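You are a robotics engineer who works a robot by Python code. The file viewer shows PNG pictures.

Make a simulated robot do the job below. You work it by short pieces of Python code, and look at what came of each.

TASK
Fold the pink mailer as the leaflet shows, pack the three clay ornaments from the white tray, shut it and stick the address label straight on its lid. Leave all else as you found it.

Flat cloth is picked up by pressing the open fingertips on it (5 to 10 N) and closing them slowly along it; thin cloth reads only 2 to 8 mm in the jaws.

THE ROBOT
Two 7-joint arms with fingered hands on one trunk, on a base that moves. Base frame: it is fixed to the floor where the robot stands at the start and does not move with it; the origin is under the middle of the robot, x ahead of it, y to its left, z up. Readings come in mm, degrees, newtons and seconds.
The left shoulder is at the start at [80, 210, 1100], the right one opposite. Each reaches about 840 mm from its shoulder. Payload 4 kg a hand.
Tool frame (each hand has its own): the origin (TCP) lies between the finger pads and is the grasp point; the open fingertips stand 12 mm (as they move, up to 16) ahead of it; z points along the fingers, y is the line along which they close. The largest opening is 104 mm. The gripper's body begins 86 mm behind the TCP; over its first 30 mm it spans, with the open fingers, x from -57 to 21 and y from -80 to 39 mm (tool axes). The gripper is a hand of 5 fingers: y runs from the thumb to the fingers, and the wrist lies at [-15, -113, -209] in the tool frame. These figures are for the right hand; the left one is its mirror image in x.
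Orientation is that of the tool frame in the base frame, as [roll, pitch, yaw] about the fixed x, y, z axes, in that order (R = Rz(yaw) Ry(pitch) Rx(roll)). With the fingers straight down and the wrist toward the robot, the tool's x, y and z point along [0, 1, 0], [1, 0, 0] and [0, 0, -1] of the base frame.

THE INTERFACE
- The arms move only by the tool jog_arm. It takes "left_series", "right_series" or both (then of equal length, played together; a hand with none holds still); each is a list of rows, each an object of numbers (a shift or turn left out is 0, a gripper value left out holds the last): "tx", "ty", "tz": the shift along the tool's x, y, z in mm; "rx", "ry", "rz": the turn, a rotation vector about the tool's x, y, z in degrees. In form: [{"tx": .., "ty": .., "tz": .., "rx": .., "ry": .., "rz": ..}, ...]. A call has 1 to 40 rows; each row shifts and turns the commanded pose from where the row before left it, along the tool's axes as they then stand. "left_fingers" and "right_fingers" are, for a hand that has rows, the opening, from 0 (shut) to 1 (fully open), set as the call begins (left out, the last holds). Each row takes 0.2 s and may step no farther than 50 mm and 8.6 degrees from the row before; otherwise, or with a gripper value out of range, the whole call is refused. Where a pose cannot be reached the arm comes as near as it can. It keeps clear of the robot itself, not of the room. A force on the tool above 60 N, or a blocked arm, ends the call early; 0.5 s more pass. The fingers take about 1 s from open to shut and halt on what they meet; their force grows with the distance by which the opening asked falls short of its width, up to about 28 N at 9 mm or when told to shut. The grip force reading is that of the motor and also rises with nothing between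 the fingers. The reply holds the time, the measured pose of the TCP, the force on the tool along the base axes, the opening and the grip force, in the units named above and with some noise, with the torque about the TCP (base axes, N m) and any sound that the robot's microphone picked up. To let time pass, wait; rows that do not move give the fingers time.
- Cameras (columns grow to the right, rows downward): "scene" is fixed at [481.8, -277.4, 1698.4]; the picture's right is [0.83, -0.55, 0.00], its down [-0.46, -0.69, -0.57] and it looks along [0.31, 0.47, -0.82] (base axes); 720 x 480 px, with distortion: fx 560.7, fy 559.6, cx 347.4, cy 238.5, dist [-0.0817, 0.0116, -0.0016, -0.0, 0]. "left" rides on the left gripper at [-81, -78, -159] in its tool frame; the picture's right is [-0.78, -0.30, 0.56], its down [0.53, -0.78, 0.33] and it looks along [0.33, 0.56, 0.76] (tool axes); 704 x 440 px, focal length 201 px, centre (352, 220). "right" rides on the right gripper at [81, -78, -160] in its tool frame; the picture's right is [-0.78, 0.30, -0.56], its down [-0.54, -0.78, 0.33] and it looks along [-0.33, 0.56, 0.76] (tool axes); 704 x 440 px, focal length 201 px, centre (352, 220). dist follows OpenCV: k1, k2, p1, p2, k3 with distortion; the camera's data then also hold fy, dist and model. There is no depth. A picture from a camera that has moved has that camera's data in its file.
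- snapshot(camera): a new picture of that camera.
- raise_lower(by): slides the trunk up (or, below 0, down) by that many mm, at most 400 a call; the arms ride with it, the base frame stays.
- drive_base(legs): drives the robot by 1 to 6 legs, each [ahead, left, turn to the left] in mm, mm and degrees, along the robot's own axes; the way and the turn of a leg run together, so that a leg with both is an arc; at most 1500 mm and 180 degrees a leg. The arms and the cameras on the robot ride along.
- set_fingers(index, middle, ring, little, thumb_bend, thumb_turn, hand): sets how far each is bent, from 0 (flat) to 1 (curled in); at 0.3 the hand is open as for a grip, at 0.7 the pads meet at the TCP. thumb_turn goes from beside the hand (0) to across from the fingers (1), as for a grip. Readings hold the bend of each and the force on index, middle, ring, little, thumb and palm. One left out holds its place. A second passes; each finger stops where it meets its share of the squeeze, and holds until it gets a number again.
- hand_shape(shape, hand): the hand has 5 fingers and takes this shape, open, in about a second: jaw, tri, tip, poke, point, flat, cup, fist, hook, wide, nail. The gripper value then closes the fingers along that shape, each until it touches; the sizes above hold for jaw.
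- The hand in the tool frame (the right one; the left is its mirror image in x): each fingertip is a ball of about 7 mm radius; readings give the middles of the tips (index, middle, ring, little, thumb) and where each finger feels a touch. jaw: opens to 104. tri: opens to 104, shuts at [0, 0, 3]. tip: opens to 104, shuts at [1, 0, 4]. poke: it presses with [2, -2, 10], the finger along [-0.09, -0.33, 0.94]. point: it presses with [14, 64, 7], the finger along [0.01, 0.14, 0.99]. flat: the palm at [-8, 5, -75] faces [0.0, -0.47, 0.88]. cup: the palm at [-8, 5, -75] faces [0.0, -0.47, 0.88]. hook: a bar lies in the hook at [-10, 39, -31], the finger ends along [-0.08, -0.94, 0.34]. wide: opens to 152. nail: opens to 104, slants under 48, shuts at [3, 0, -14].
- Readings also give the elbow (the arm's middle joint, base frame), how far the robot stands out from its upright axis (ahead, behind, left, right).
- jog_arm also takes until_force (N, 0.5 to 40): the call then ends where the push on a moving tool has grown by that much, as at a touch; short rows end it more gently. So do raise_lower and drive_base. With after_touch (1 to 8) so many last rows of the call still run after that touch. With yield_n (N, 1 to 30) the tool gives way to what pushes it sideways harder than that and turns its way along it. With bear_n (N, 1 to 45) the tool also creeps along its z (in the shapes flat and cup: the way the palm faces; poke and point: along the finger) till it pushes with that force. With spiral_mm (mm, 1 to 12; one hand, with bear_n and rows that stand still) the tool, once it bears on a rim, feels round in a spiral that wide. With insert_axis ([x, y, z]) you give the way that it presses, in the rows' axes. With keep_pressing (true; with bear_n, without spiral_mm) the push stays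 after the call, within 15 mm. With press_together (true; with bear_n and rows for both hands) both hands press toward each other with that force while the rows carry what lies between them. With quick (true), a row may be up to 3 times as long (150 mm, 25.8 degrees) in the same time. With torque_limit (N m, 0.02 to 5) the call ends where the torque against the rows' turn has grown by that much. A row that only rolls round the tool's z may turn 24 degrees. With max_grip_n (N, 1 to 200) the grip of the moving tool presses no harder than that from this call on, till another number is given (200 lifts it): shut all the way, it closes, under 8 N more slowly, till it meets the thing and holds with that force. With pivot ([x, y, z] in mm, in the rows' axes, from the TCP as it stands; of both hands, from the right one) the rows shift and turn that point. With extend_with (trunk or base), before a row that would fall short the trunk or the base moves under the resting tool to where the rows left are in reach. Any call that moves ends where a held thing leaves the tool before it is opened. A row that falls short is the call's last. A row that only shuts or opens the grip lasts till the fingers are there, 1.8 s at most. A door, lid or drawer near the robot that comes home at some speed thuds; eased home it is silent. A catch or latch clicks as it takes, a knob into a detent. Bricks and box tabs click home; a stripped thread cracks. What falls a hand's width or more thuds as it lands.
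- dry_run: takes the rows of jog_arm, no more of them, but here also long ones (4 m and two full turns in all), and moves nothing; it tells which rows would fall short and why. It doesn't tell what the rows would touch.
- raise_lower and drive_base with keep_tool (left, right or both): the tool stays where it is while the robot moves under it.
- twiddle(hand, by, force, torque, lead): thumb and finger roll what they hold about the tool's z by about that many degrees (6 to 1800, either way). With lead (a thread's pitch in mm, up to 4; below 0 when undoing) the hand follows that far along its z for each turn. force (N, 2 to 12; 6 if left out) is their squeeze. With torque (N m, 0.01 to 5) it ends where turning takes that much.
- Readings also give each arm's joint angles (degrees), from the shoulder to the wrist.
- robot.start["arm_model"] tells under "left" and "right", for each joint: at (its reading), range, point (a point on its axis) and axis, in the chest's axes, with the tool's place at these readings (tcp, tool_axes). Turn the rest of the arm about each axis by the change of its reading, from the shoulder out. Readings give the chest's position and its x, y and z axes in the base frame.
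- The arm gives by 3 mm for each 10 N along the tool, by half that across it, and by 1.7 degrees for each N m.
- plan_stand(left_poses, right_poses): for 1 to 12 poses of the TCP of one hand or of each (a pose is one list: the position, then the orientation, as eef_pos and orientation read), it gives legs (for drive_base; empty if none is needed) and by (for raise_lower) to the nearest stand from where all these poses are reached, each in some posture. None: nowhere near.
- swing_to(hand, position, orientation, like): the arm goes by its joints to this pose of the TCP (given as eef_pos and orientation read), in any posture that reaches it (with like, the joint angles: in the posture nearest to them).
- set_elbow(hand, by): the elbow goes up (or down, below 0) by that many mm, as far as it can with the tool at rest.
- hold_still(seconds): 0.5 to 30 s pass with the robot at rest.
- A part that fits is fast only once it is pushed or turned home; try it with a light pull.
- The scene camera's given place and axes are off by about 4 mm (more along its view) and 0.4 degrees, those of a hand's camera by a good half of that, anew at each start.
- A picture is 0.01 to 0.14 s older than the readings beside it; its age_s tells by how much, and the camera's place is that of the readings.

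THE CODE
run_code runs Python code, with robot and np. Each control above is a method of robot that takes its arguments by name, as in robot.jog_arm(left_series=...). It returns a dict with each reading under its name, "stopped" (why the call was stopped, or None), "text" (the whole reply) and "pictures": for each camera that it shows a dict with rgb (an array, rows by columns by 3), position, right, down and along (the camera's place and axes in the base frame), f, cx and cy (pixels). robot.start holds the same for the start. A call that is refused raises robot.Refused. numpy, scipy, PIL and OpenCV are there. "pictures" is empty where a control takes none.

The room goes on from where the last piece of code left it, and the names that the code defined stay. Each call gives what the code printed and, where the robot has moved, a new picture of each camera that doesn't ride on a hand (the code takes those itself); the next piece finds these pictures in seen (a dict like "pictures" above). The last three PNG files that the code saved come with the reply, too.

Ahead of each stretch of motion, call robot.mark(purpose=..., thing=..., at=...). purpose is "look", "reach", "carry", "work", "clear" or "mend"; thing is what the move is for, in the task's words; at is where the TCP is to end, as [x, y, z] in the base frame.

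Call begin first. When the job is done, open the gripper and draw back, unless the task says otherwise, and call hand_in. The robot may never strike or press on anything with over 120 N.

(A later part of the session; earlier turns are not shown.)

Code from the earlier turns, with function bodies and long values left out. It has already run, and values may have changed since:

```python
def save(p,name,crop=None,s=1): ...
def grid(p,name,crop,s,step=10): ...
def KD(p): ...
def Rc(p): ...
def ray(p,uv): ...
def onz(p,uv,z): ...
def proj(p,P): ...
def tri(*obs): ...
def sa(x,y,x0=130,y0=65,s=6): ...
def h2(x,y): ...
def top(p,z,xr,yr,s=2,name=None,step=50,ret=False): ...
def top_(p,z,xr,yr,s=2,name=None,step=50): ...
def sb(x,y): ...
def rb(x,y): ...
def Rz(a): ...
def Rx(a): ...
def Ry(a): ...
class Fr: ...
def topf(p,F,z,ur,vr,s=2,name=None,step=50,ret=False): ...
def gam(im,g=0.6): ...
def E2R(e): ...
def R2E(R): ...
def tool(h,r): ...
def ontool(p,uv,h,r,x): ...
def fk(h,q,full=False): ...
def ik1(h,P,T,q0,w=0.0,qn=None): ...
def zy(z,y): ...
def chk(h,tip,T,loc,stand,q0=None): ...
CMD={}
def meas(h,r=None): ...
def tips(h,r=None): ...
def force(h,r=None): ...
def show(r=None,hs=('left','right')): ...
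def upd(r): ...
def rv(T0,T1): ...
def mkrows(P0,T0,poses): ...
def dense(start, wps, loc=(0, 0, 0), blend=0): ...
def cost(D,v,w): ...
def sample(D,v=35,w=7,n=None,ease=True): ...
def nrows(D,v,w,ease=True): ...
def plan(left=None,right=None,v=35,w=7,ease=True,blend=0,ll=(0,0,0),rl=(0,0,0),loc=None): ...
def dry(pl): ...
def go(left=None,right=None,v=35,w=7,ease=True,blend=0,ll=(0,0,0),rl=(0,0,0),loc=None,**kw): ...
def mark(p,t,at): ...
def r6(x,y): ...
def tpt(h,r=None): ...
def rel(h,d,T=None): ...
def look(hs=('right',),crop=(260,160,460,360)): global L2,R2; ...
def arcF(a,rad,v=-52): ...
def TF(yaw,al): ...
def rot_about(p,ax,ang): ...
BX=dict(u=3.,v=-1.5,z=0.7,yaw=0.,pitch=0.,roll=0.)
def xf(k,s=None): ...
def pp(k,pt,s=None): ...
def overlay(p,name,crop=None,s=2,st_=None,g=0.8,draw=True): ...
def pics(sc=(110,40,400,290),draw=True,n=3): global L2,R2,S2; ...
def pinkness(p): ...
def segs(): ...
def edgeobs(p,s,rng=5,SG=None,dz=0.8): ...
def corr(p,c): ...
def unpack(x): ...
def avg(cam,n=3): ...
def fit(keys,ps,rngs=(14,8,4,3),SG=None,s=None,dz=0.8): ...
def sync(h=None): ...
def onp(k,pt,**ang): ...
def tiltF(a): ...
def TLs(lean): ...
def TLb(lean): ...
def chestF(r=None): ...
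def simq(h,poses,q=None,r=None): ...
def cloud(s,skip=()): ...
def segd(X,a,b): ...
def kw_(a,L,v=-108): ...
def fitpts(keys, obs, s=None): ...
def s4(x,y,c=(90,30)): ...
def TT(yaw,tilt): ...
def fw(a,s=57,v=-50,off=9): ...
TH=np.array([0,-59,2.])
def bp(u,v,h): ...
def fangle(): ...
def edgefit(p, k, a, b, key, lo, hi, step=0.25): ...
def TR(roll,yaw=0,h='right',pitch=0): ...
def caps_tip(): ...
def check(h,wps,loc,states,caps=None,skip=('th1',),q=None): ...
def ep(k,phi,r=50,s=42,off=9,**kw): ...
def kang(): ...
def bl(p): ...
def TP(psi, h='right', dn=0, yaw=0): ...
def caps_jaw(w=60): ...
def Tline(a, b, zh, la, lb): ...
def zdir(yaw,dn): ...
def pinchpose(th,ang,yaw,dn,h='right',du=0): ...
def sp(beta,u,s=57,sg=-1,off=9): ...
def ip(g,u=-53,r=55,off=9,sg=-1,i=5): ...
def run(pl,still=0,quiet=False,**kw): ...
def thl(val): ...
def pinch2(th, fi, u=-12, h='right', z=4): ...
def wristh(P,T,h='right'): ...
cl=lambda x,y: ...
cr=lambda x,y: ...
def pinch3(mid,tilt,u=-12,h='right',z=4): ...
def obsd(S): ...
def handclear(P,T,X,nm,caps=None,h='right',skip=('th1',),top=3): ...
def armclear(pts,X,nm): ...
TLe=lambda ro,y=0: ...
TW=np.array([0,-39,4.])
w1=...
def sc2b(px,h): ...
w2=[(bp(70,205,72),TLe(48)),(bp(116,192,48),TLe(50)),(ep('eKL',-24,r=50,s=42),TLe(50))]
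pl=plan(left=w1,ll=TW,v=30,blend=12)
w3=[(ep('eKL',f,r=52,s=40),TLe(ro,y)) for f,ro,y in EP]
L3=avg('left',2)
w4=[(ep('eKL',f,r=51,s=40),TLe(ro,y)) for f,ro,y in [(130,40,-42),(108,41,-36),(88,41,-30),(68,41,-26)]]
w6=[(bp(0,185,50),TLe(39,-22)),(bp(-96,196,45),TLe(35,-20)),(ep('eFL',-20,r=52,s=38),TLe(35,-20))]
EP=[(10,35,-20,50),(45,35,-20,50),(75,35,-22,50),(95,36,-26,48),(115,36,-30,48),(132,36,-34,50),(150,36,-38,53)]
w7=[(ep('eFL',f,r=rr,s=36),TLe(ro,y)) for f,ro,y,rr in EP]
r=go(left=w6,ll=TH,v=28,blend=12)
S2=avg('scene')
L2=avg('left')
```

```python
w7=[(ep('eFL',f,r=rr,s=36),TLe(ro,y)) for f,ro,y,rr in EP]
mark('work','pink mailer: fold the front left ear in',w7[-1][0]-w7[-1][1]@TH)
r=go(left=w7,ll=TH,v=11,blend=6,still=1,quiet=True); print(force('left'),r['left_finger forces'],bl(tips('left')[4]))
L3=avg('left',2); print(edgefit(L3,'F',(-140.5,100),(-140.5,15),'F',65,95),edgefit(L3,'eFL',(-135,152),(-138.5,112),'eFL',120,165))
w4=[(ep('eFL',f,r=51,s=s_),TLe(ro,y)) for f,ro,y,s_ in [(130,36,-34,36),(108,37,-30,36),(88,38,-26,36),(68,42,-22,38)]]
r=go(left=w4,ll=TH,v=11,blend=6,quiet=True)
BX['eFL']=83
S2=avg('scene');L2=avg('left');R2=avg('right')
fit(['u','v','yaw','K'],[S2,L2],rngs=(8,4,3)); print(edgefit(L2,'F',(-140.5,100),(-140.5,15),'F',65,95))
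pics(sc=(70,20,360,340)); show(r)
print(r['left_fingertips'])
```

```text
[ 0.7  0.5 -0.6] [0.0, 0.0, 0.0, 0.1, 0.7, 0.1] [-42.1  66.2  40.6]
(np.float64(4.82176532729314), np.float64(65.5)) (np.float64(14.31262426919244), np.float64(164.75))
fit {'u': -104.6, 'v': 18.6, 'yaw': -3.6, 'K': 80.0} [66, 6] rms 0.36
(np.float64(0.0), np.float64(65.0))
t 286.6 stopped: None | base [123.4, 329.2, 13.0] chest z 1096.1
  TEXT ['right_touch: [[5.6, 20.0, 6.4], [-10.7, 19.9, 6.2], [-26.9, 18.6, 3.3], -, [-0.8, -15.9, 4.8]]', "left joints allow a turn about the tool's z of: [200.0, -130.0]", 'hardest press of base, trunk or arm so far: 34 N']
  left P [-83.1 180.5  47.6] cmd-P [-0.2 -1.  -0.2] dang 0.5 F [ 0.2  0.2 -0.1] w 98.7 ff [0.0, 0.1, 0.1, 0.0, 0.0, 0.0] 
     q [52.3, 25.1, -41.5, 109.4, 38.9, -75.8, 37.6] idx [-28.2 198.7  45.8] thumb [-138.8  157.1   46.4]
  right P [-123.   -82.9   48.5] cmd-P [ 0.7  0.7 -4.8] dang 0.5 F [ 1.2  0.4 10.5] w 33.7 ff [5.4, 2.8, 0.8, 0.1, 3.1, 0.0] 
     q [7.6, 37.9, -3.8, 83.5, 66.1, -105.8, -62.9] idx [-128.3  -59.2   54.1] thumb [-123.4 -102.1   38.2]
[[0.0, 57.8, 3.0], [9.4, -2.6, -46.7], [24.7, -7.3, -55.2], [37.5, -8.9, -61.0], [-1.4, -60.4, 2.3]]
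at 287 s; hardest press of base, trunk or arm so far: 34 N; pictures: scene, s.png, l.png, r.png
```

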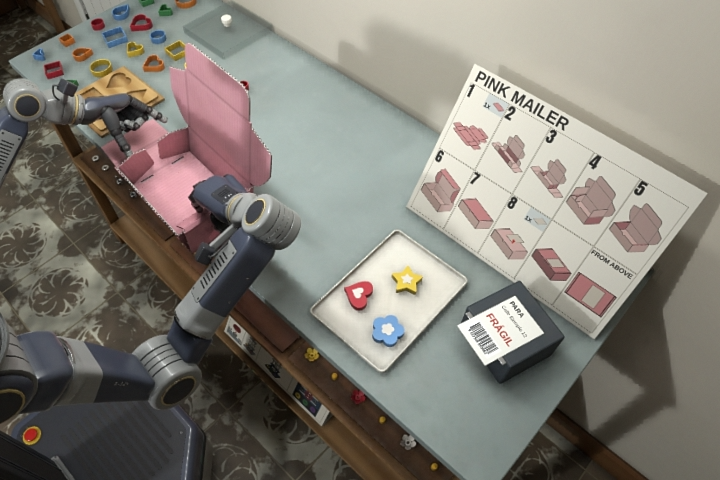

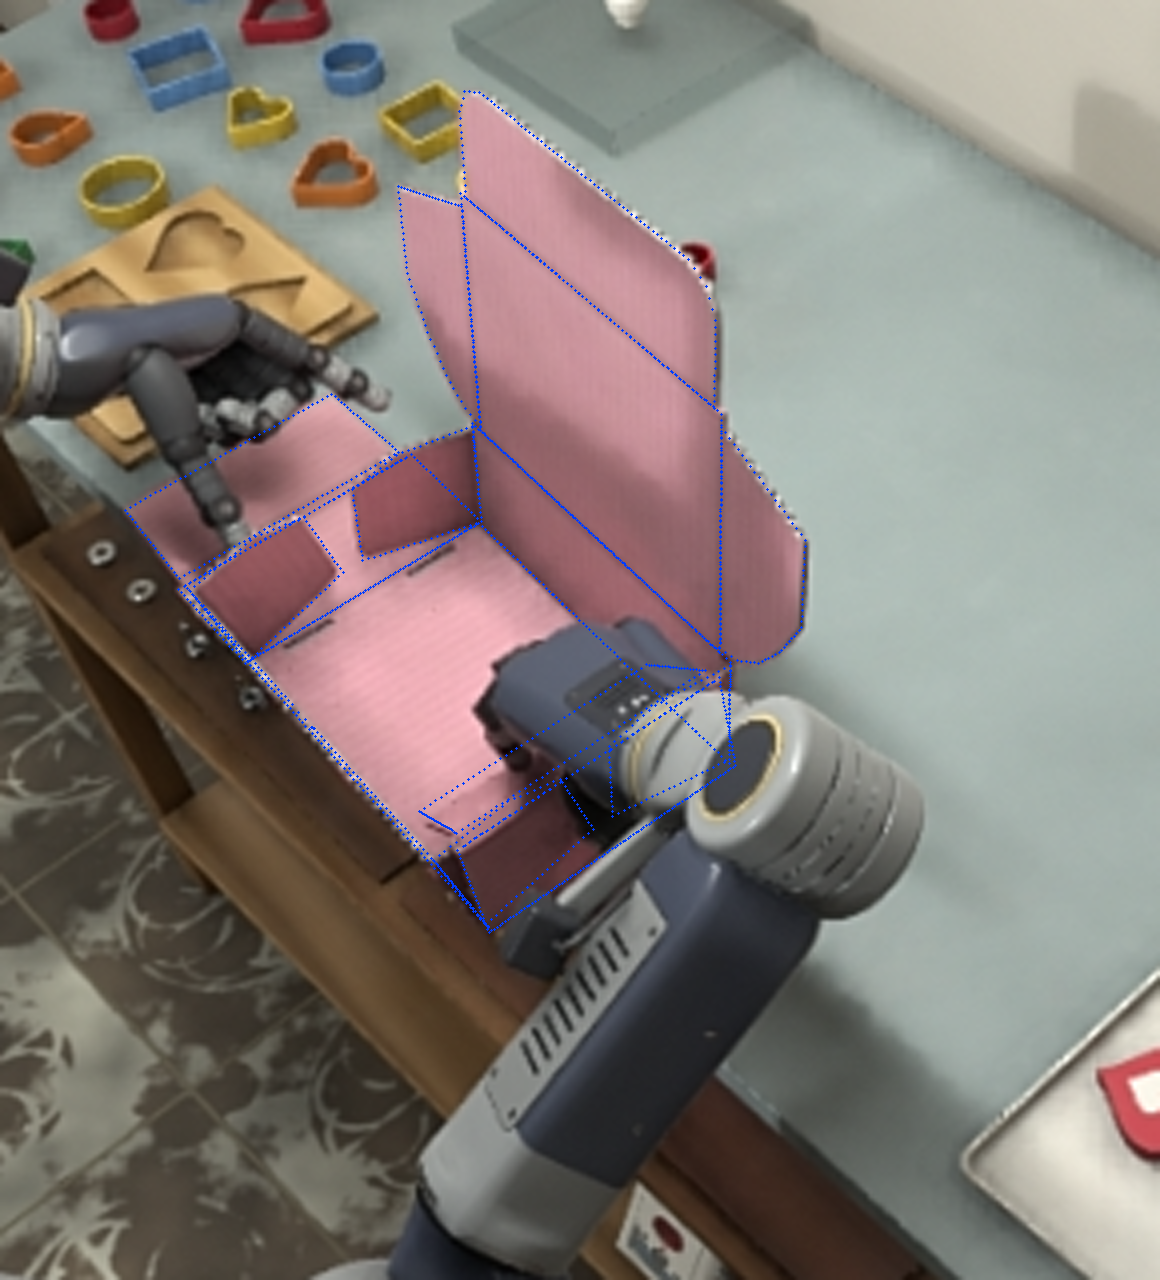

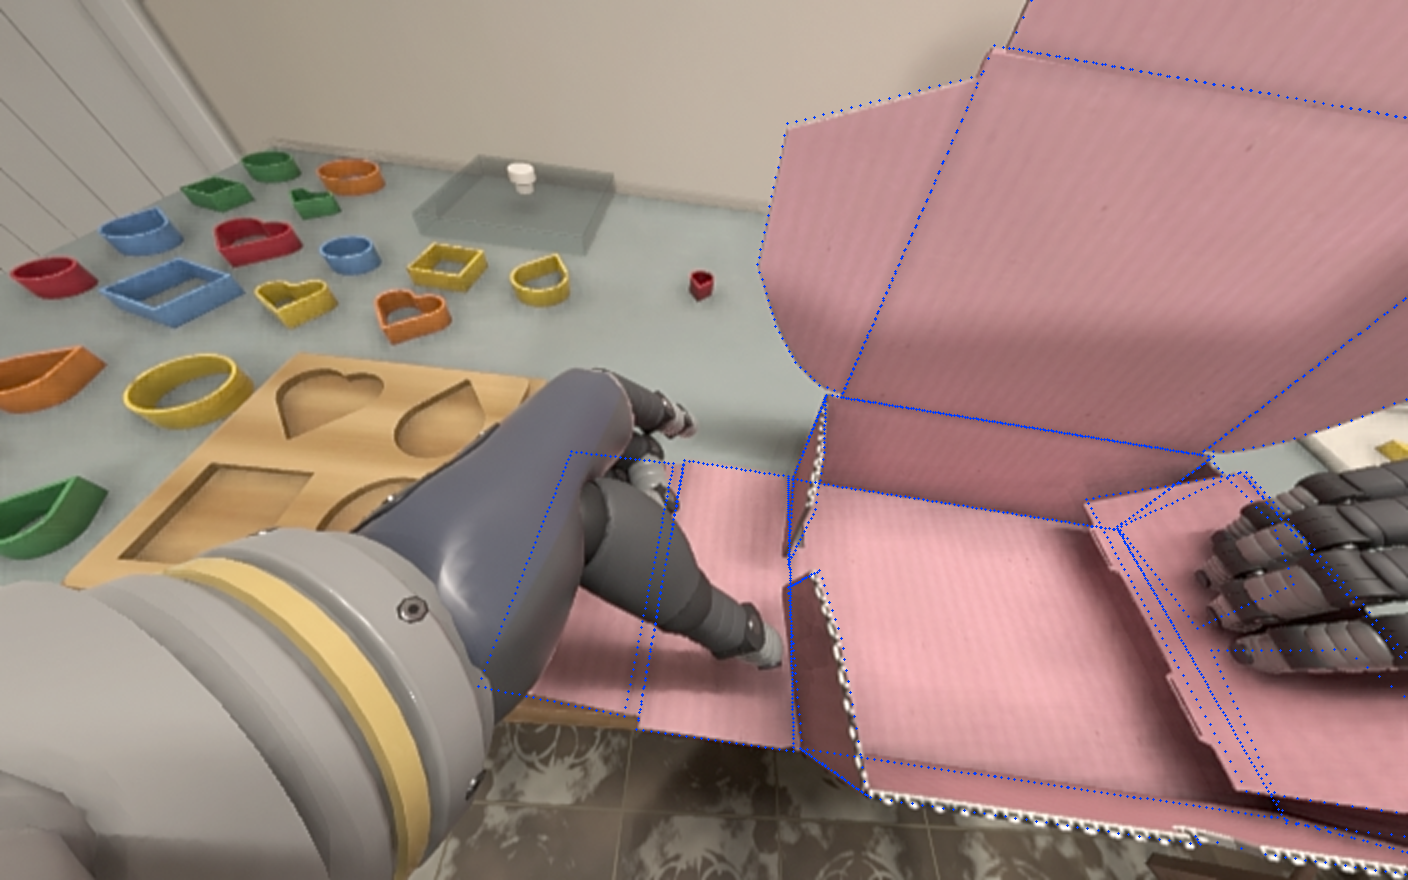

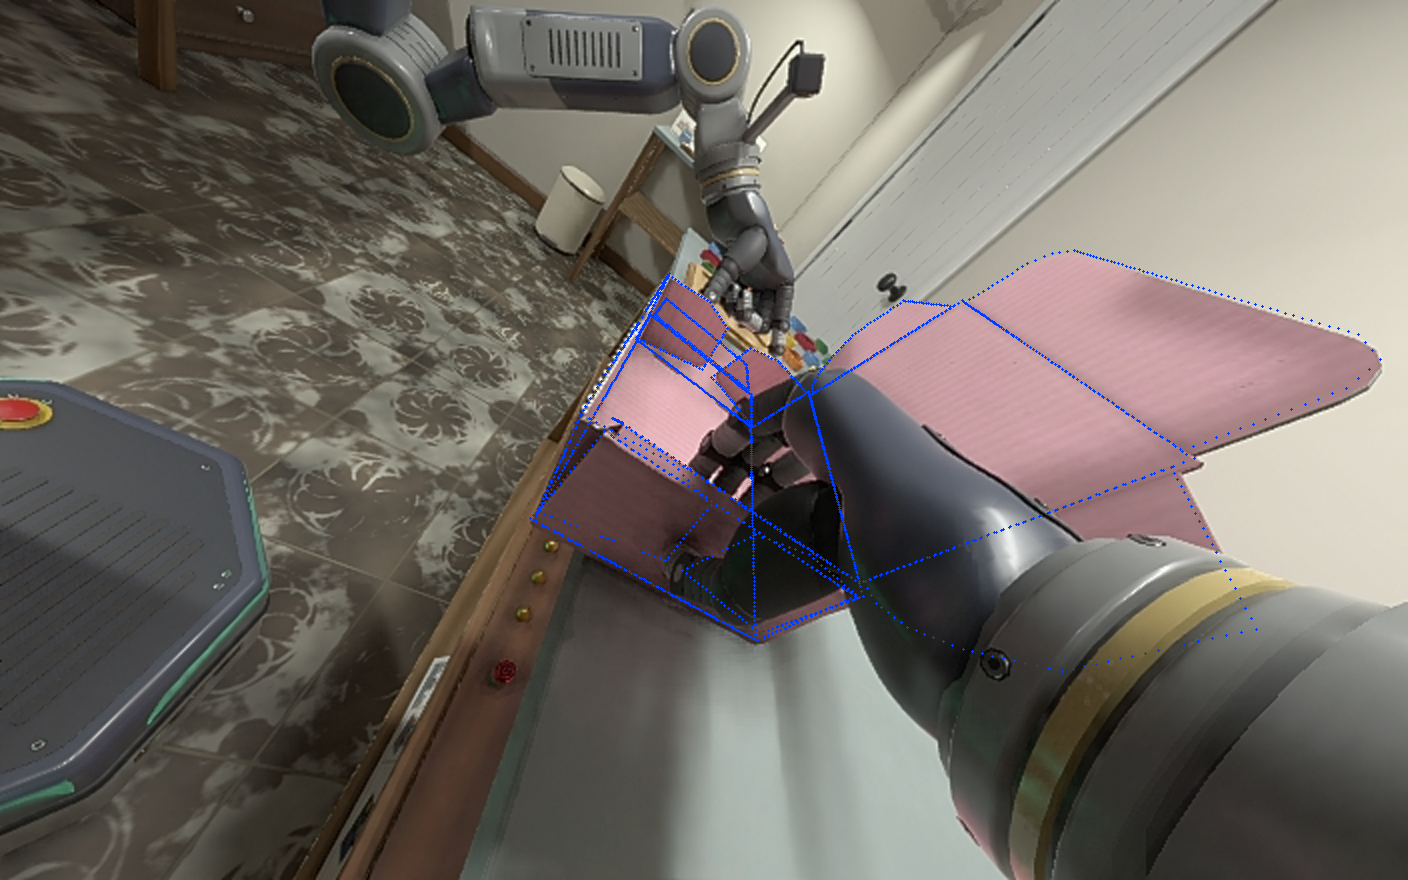

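```python
BX['F']=79.5
Te=TLe(72,0)
wl=[(bp(5,165,82),TLe(60,-8)),(bp(0,128,96),Te),(bp(0,103,88),Te)]
q=check('left',wl+[(bp(0,103,68),Te)],(0,0,0),[{}]*3+[dict(F=91,K=91)],skip=('th1','ix1'))
mark('reach','pink mailer: left ears, to hold the walls upright',bp(0,103,72))
r=go(left=wl,v=24,blend=12,left_fingers=0.85,still=1,quiet=True)
print(bl(tips('left')[[0,4]]),r['left_fingertips'])
r=go(left=[(bp(0,103,68),Te)],v=3,ease=False,until_force=4)
print(bl(tips('left')[[0,4]]),[None if t is None else bl(t) for t in tpt('left')] if tpt('left') else None)
pics(sc=(90,90,260,260))
```

```text
[-89. 183.  82.] [ 55.  30. -34.  95.  73. -78.  21.] e0 | ix2-wL 40 kn-mould 45 cur-mould 48 | wr-mould 69, wh-mould 97
[-97. 146.  96.] [ 51.  30. -33.  90.  85. -78.  18.] e0 | ix2-wL 21 th2-eFL 38 cur-eKL 48 | wr-mould 50, wh-mould 64
[-98. 121.  88.] [ 49.  27. -34.  92.  83. -75.  19.] e0 | th2-eFL 17 ix2-eKL 18 cur-eKL 24 | wr-mould 44, wh-mould 58
[-98. 121.  68.] [ 50.  25. -35.  90.  83. -75.  15.] e0 | ix2-wL 2 th2-eFL 4 cur-eKL 17 | wr-mould 25, wh-mould 41
[[ 53.4 100.5  86.3]
 [-51.1 100.8  87.3]] [[0.3, 51.8, 3.8], [9.4, -2.6, -46.7], [24.7, -7.3, -55.2], [37.5, -8.9, -61.0], [-0.9, -52.7, 2.8]]
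t 290.9 stopped: stopped in row 7 (left hand): the force on the tool changed by as much as was asked; the commanded pose now lies on the row's line, as far along as the tool got | base [123.4, 329.2, 13.0] chest z 1096.2
  TEXT ['left_touch: [[5.0, 48.2, -10.0], -, -, -, [5.2, -49.7, -8.9]]', 'right_touch: [[7.3, 20.1, 6.0], [-10.7, 19.2, 5.4], [-27.0, 16.8, 4.2], -, [-0.3, -16.3, 4.9]]', "left joints allow a turn about the tool's z of: [100.0, -150.0]", 'hardest press of base, trunk or arm so far: 34 N', "stopped in row 7 (left hand): the force on the tool changed by as much as was asked; the commanded pose now lies on the row's line, as far along as the tool got"]
  left P [-96.9 122.6  71.3] cmd-P [-1.2 -1.2 -3.3] dang 0.4 F [ 0.2 -0.2  3. ] w 89.4 ff [1.0, 0.1, 0.1, 0.1, 2.1, 0.1] 
     q [49.5, 25.1, -34.6, 90.5, 83.0, -74.8, 15.5] idx [-46.1 115.9  70.2] thumb [-148.   121.5   70.5]
!! stopped: stopped in row 7 (left hand): the force on the tool changed by as much as was asked; the commanded pose now lies on the row's line, as far along as the tool got
[[ 52.3 100.7  70.2]
 [-49.8  99.9  70.5]] [array([ 49.2, 115.5,  69.7]), None, None, None, array([-48.7, 114.2,  69. ])]
at 291 s; hardest press of base, trunk or arm so far: 34 N; pictures: scene, s.png, l.png, r.png
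```

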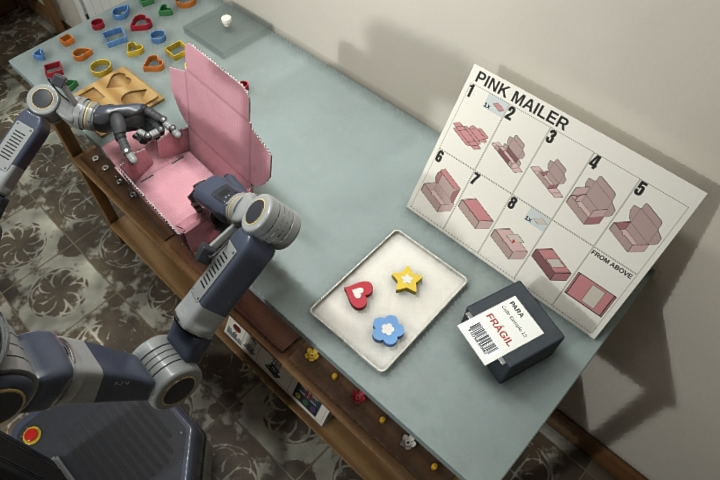

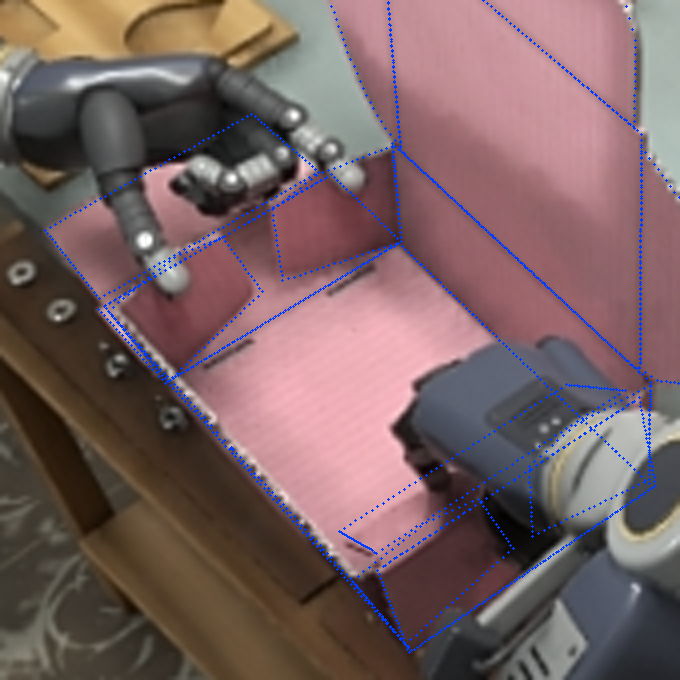

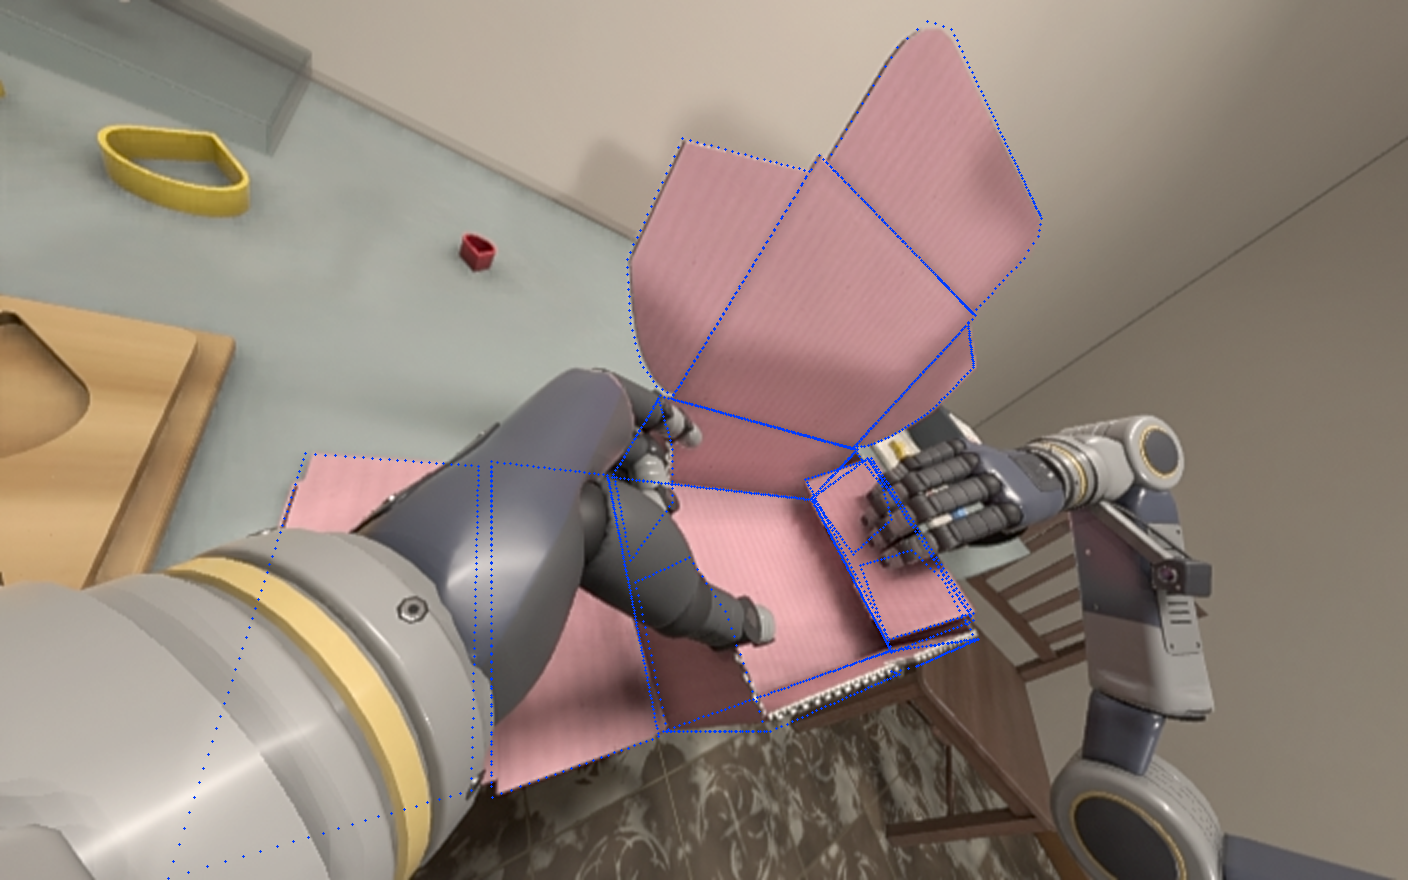

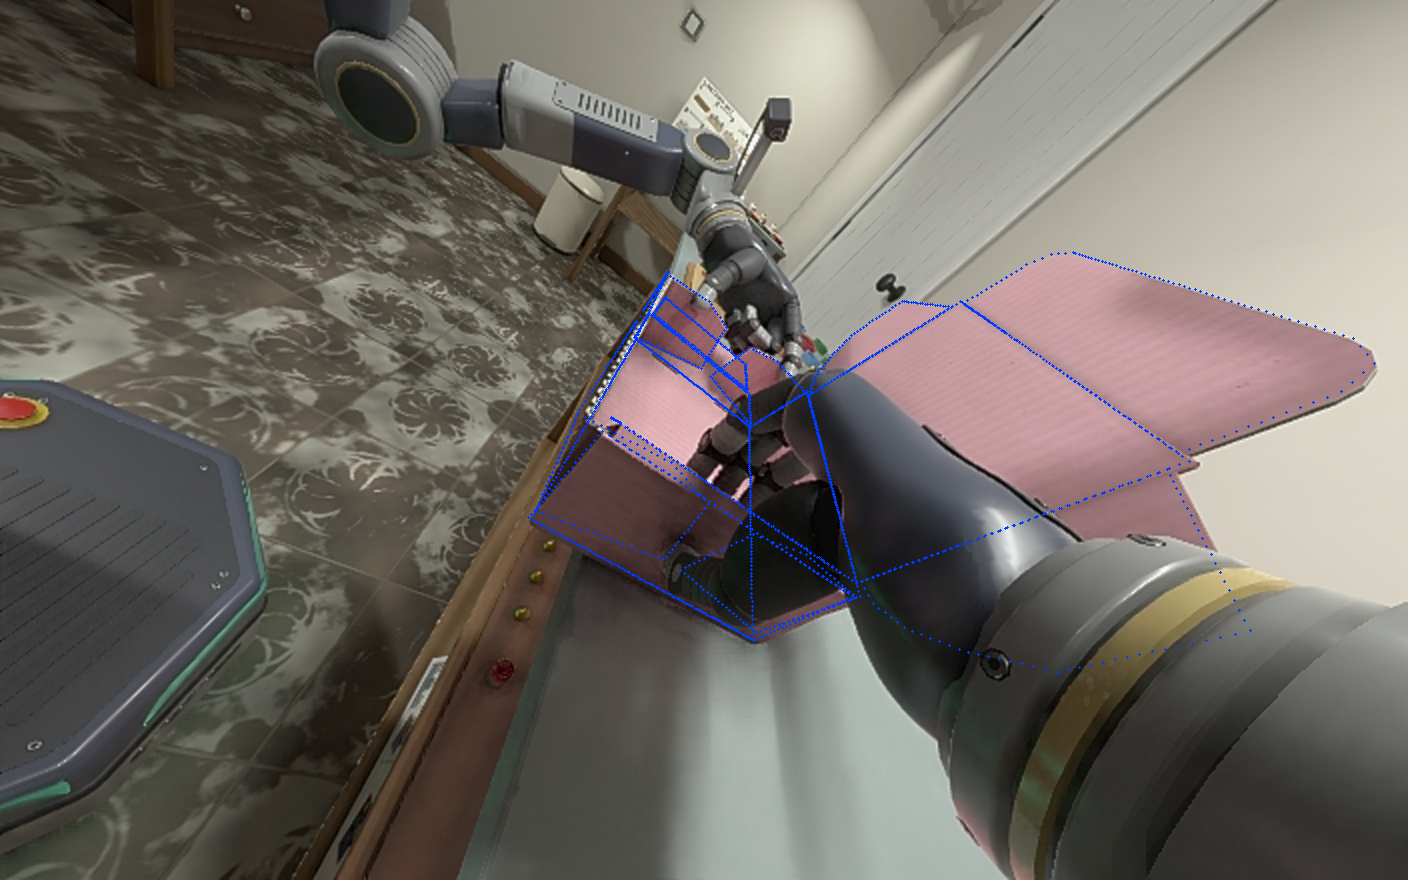

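```python
mark('work','pink mailer: hold both walls upright',bp(0,103,62))
r=go(left=[(bp(0,103,66.5),Te)],right=[(CMD['right'][0]+[0,0,11],None)],v=6,ease=False,quiet=True)
print(force('left'),force('right'))
r=go(left=[(bp(0,103,62),Te)],v=3,ease=False,left_fingers=0.64,still=2)
print(bl(tips('left')[[0,4]]),[None if t is None else bl(t) for t in tpt('left')] if tpt('left') else None); show(r,['right'])
S2=avg('scene');L2=avg('left');R2=avg('right')
BX.update(K=88,F=88)
fit(['u','v','yaw','K'],[S2,L2],rngs=(14,8,4,3)); e=edgefit(L2,'F',(-140.5,100),(-140.5,15),'F',75,98); print(e); BX['F']=e[1]
pics(sc=(90,90,300,300))
```

```text
[1.  0.6 8.5] [-0.7 -2.1 -0.5]
t 293.6 stopped: None | base [123.4, 329.2, 13.0] chest z 1096.5
  TEXT ['left_touch: [[3.8, 36.0, -17.4], -, -, -, [1.8, -34.5, -13.0]]', 'right_touch: [[6.6, 16.9, 7.6], [-10.9, 16.4, 8.4], -, -, [-0.1, -16.9, 4.7]]', "left joints allow a turn about the tool's z of: [100.0, -150.0]", 'hardest press of base, trunk or arm so far: 34 N']
  left P [-96.6 121.5  65.1] cmd-P [-1.5 -0.1 -3.1] dang 0.5 F [3.5 0.3 6.2] w 36.5 ff [1.8, 0.2, 0.0, 0.0, 6.7, 0.1] 
     q [49.5, 24.7, -34.7, 90.0, 82.7, -74.9, 14.4] idx [-70.7 116.3  65.4] thumb [-119.7  120.1   68.9]
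[[ 27.7  99.6  65.4]
 [-21.5 100.3  68.9]] [array([ 37.5, 120.8,  67. ]), None, None, None, array([-32.9, 116.2,  67.5])]
t 293.6 stopped: None | base [123.4, 329.2, 13.0] chest z 1096.5
  TEXT ['left_touch: [[3.8, 36.0, -17.4], -, -, -, [1.8, -34.5, -13.0]]', 'right_touch: [[6.6, 16.9, 7.6], [-10.9, 16.4, 8.4], -, -, [-0.1, -16.9, 4.7]]', "left joints allow a turn about the tool's z of: [100.0, -150.0]", 'hardest press of base, trunk or arm so far: 34 N']
  right P [-123.1  -82.7   58.7] cmd-P [ 0.8  0.5 -4. ] dang 0.5 F [-0.2  0.1 -0.1] w 29.6 ff [0.7, 0.3, 0.0, 0.0, 1.2, 0.1] 
     q [7.4, 39.0, -3.7, 84.2, 66.5, -106.5, -61.3] idx [-128.3  -61.1   63.8] thumb [-123.8 -103.4   46.8]
fit {'u': -102.5, 'v': 18.4, 'yaw': -3.4, 'K': 87.3} [39, 10] rms 0.46
(np.float64(8.147134872021573), np.float64(79.25))
at 294 s; hardest press of base, trunk or arm so far: 34 N; pictures: scene, s.png, l.png, r.png
```

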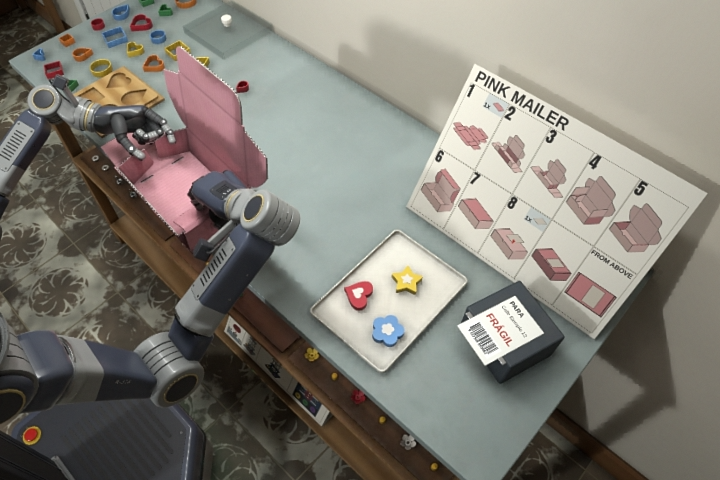

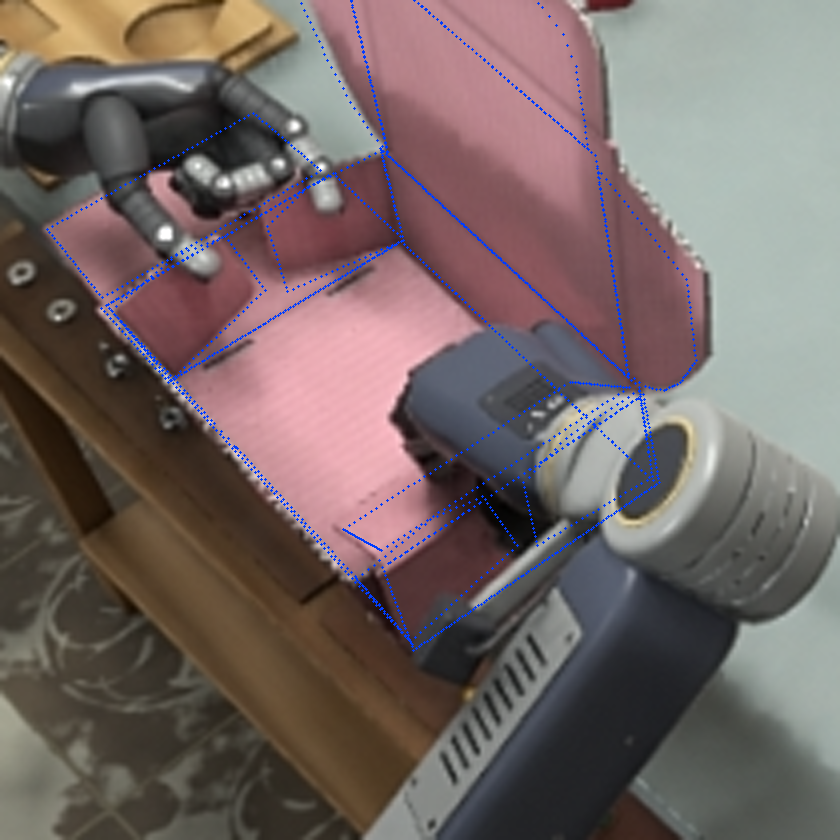

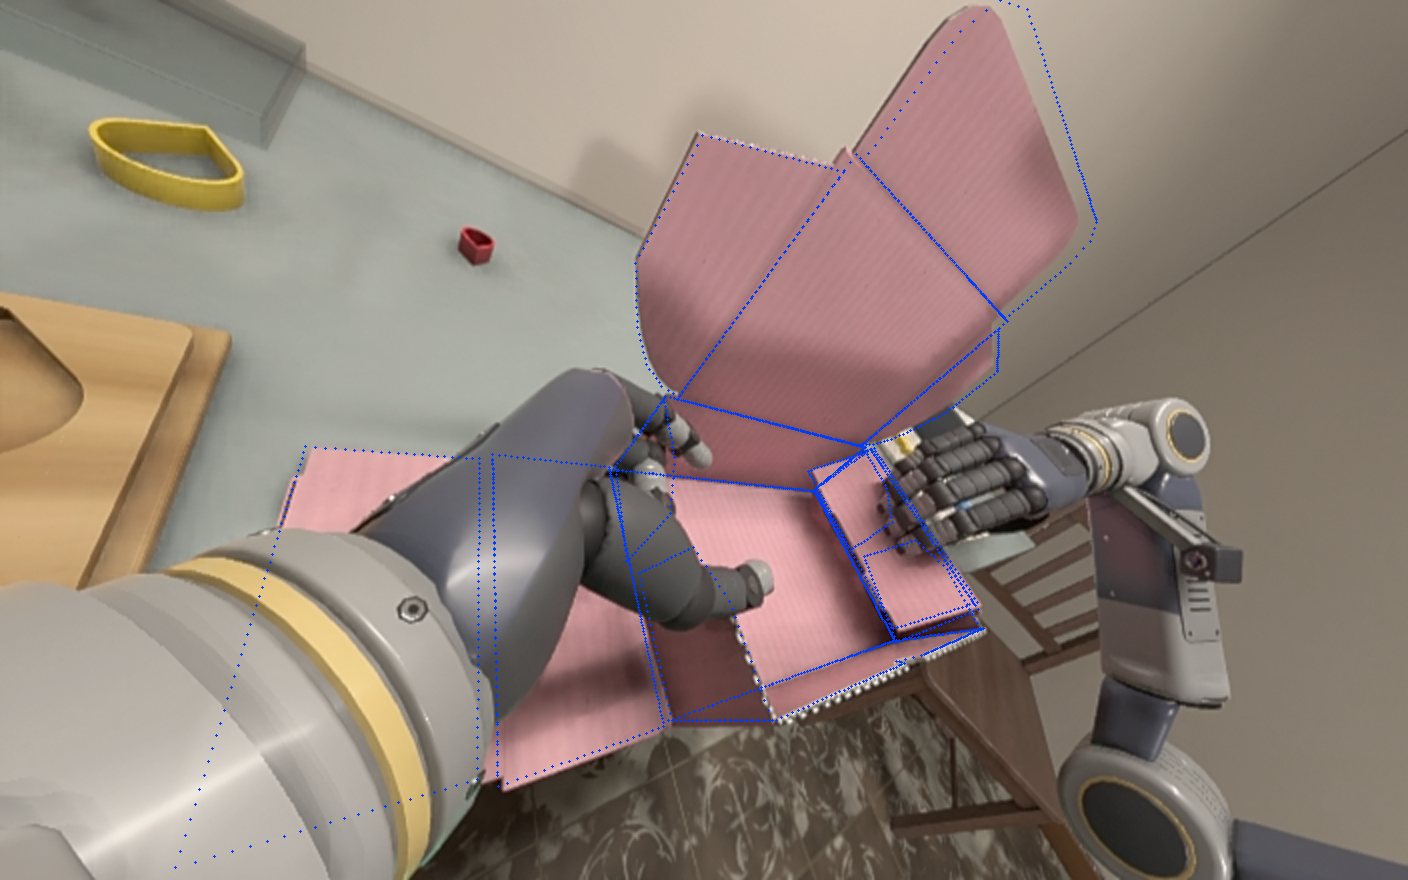

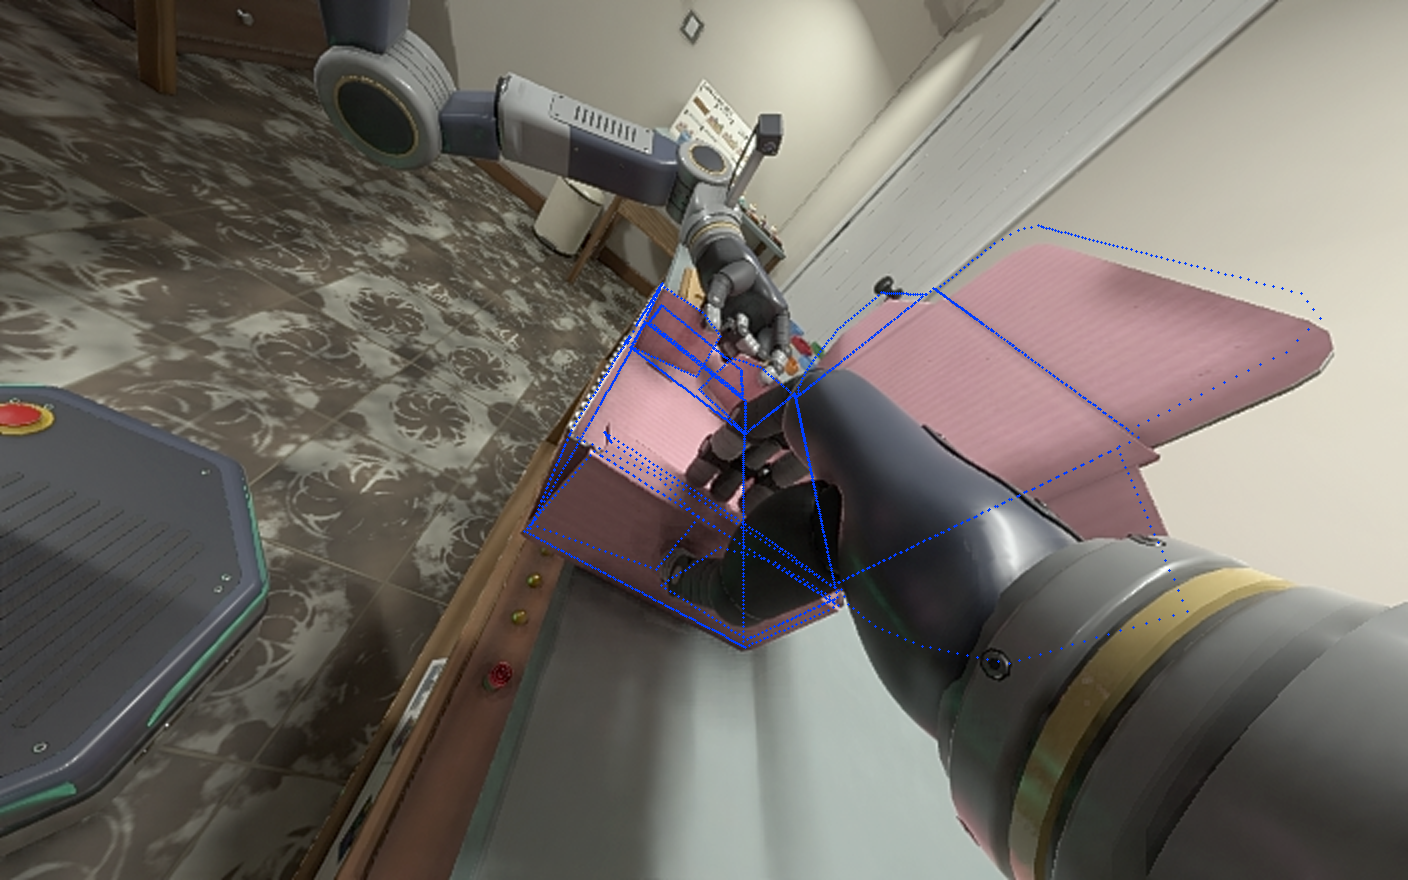

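```python
r=upd(robot.hold_still(seconds=0.5)); show(r)
print(bl(tips('left')[[0,4]]),[None if t is None else bl(t) for t in tpt('left')] if tpt('left') else None)
S2=avg('scene');L2=avg('left');R2=avg('right')
BX.update(K=82,u=-104.6)
fit(['u','v','yaw','K'],[S2,L2],rngs=(14,8,4,3)); e=edgefit(L2,'F',(-140.5,100),(-140.5,15),'F',72,98); print(e); BX['F']=e[1]
pics(sc=(90,90,300,300))
overlay(S2,'s.png',(100,105,200,200),11,g=0.8,draw=False)
```

```text
t 294.9 stopped: None | base [123.4, 329.2, 13.0] chest z 1098.3
  TEXT ['left_touch: [[3.0, 42.6, -16.3], [11.7, 23.1, -22.9], -, -, [1.0, -43.4, -14.8]]', 'right_touch: [[6.2, 17.6, 8.1], -, -, -, [0.3, -17.4, 6.4]]', 'hardest press of base, trunk or arm so far: 34 N']
  left P [-97.5 122.2  66.9] cmd-P [-0.6 -0.8 -4.9] dang 0.7 F [ 3.5  0.6 12.4] w 59.2 ff [3.1, 2.1, 0.0, 0.0, 9.6, 0.1] 
     q [49.4, 25.2, -34.7, 90.0, 82.7, -75.1, 14.9] idx [-60.7 114.5  66.2] thumb [-132.5  119.5   72.6]
  right P [-123.5  -82.9   58.9] cmd-P [ 1.2  0.7 -4.2] dang 0.5 F [-0.3  0.1  1.6] w 29.8 ff [1.0, 0.1, 0.0, 0.1, 0.8, 0.0] 
     q [7.4, 39.1, -3.7, 84.1, 66.5, -106.6, -61.3] idx [-127.6  -60.9   63.6] thumb [-124.5 -104.4   47.3]
[[ 36.1  98.4  66.2]
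 [-35.9  99.2  72.6]] [array([ 41.6, 119.9,  69.2]), array([ 22.2, 129.2,  63.1]), None, None, array([-44.4, 118.8,  70.7])]
fit {'u': -102.8, 'v': 17.1, 'yaw': -3.4, 'K': 84.2} [56, 12] rms 0.37
(np.float64(8.416533120489804), np.float64(77.75))
at 295 s; hardest press of base, trunk or arm so far: 34 N; pictures: scene, l.png, r.png, s.png
```

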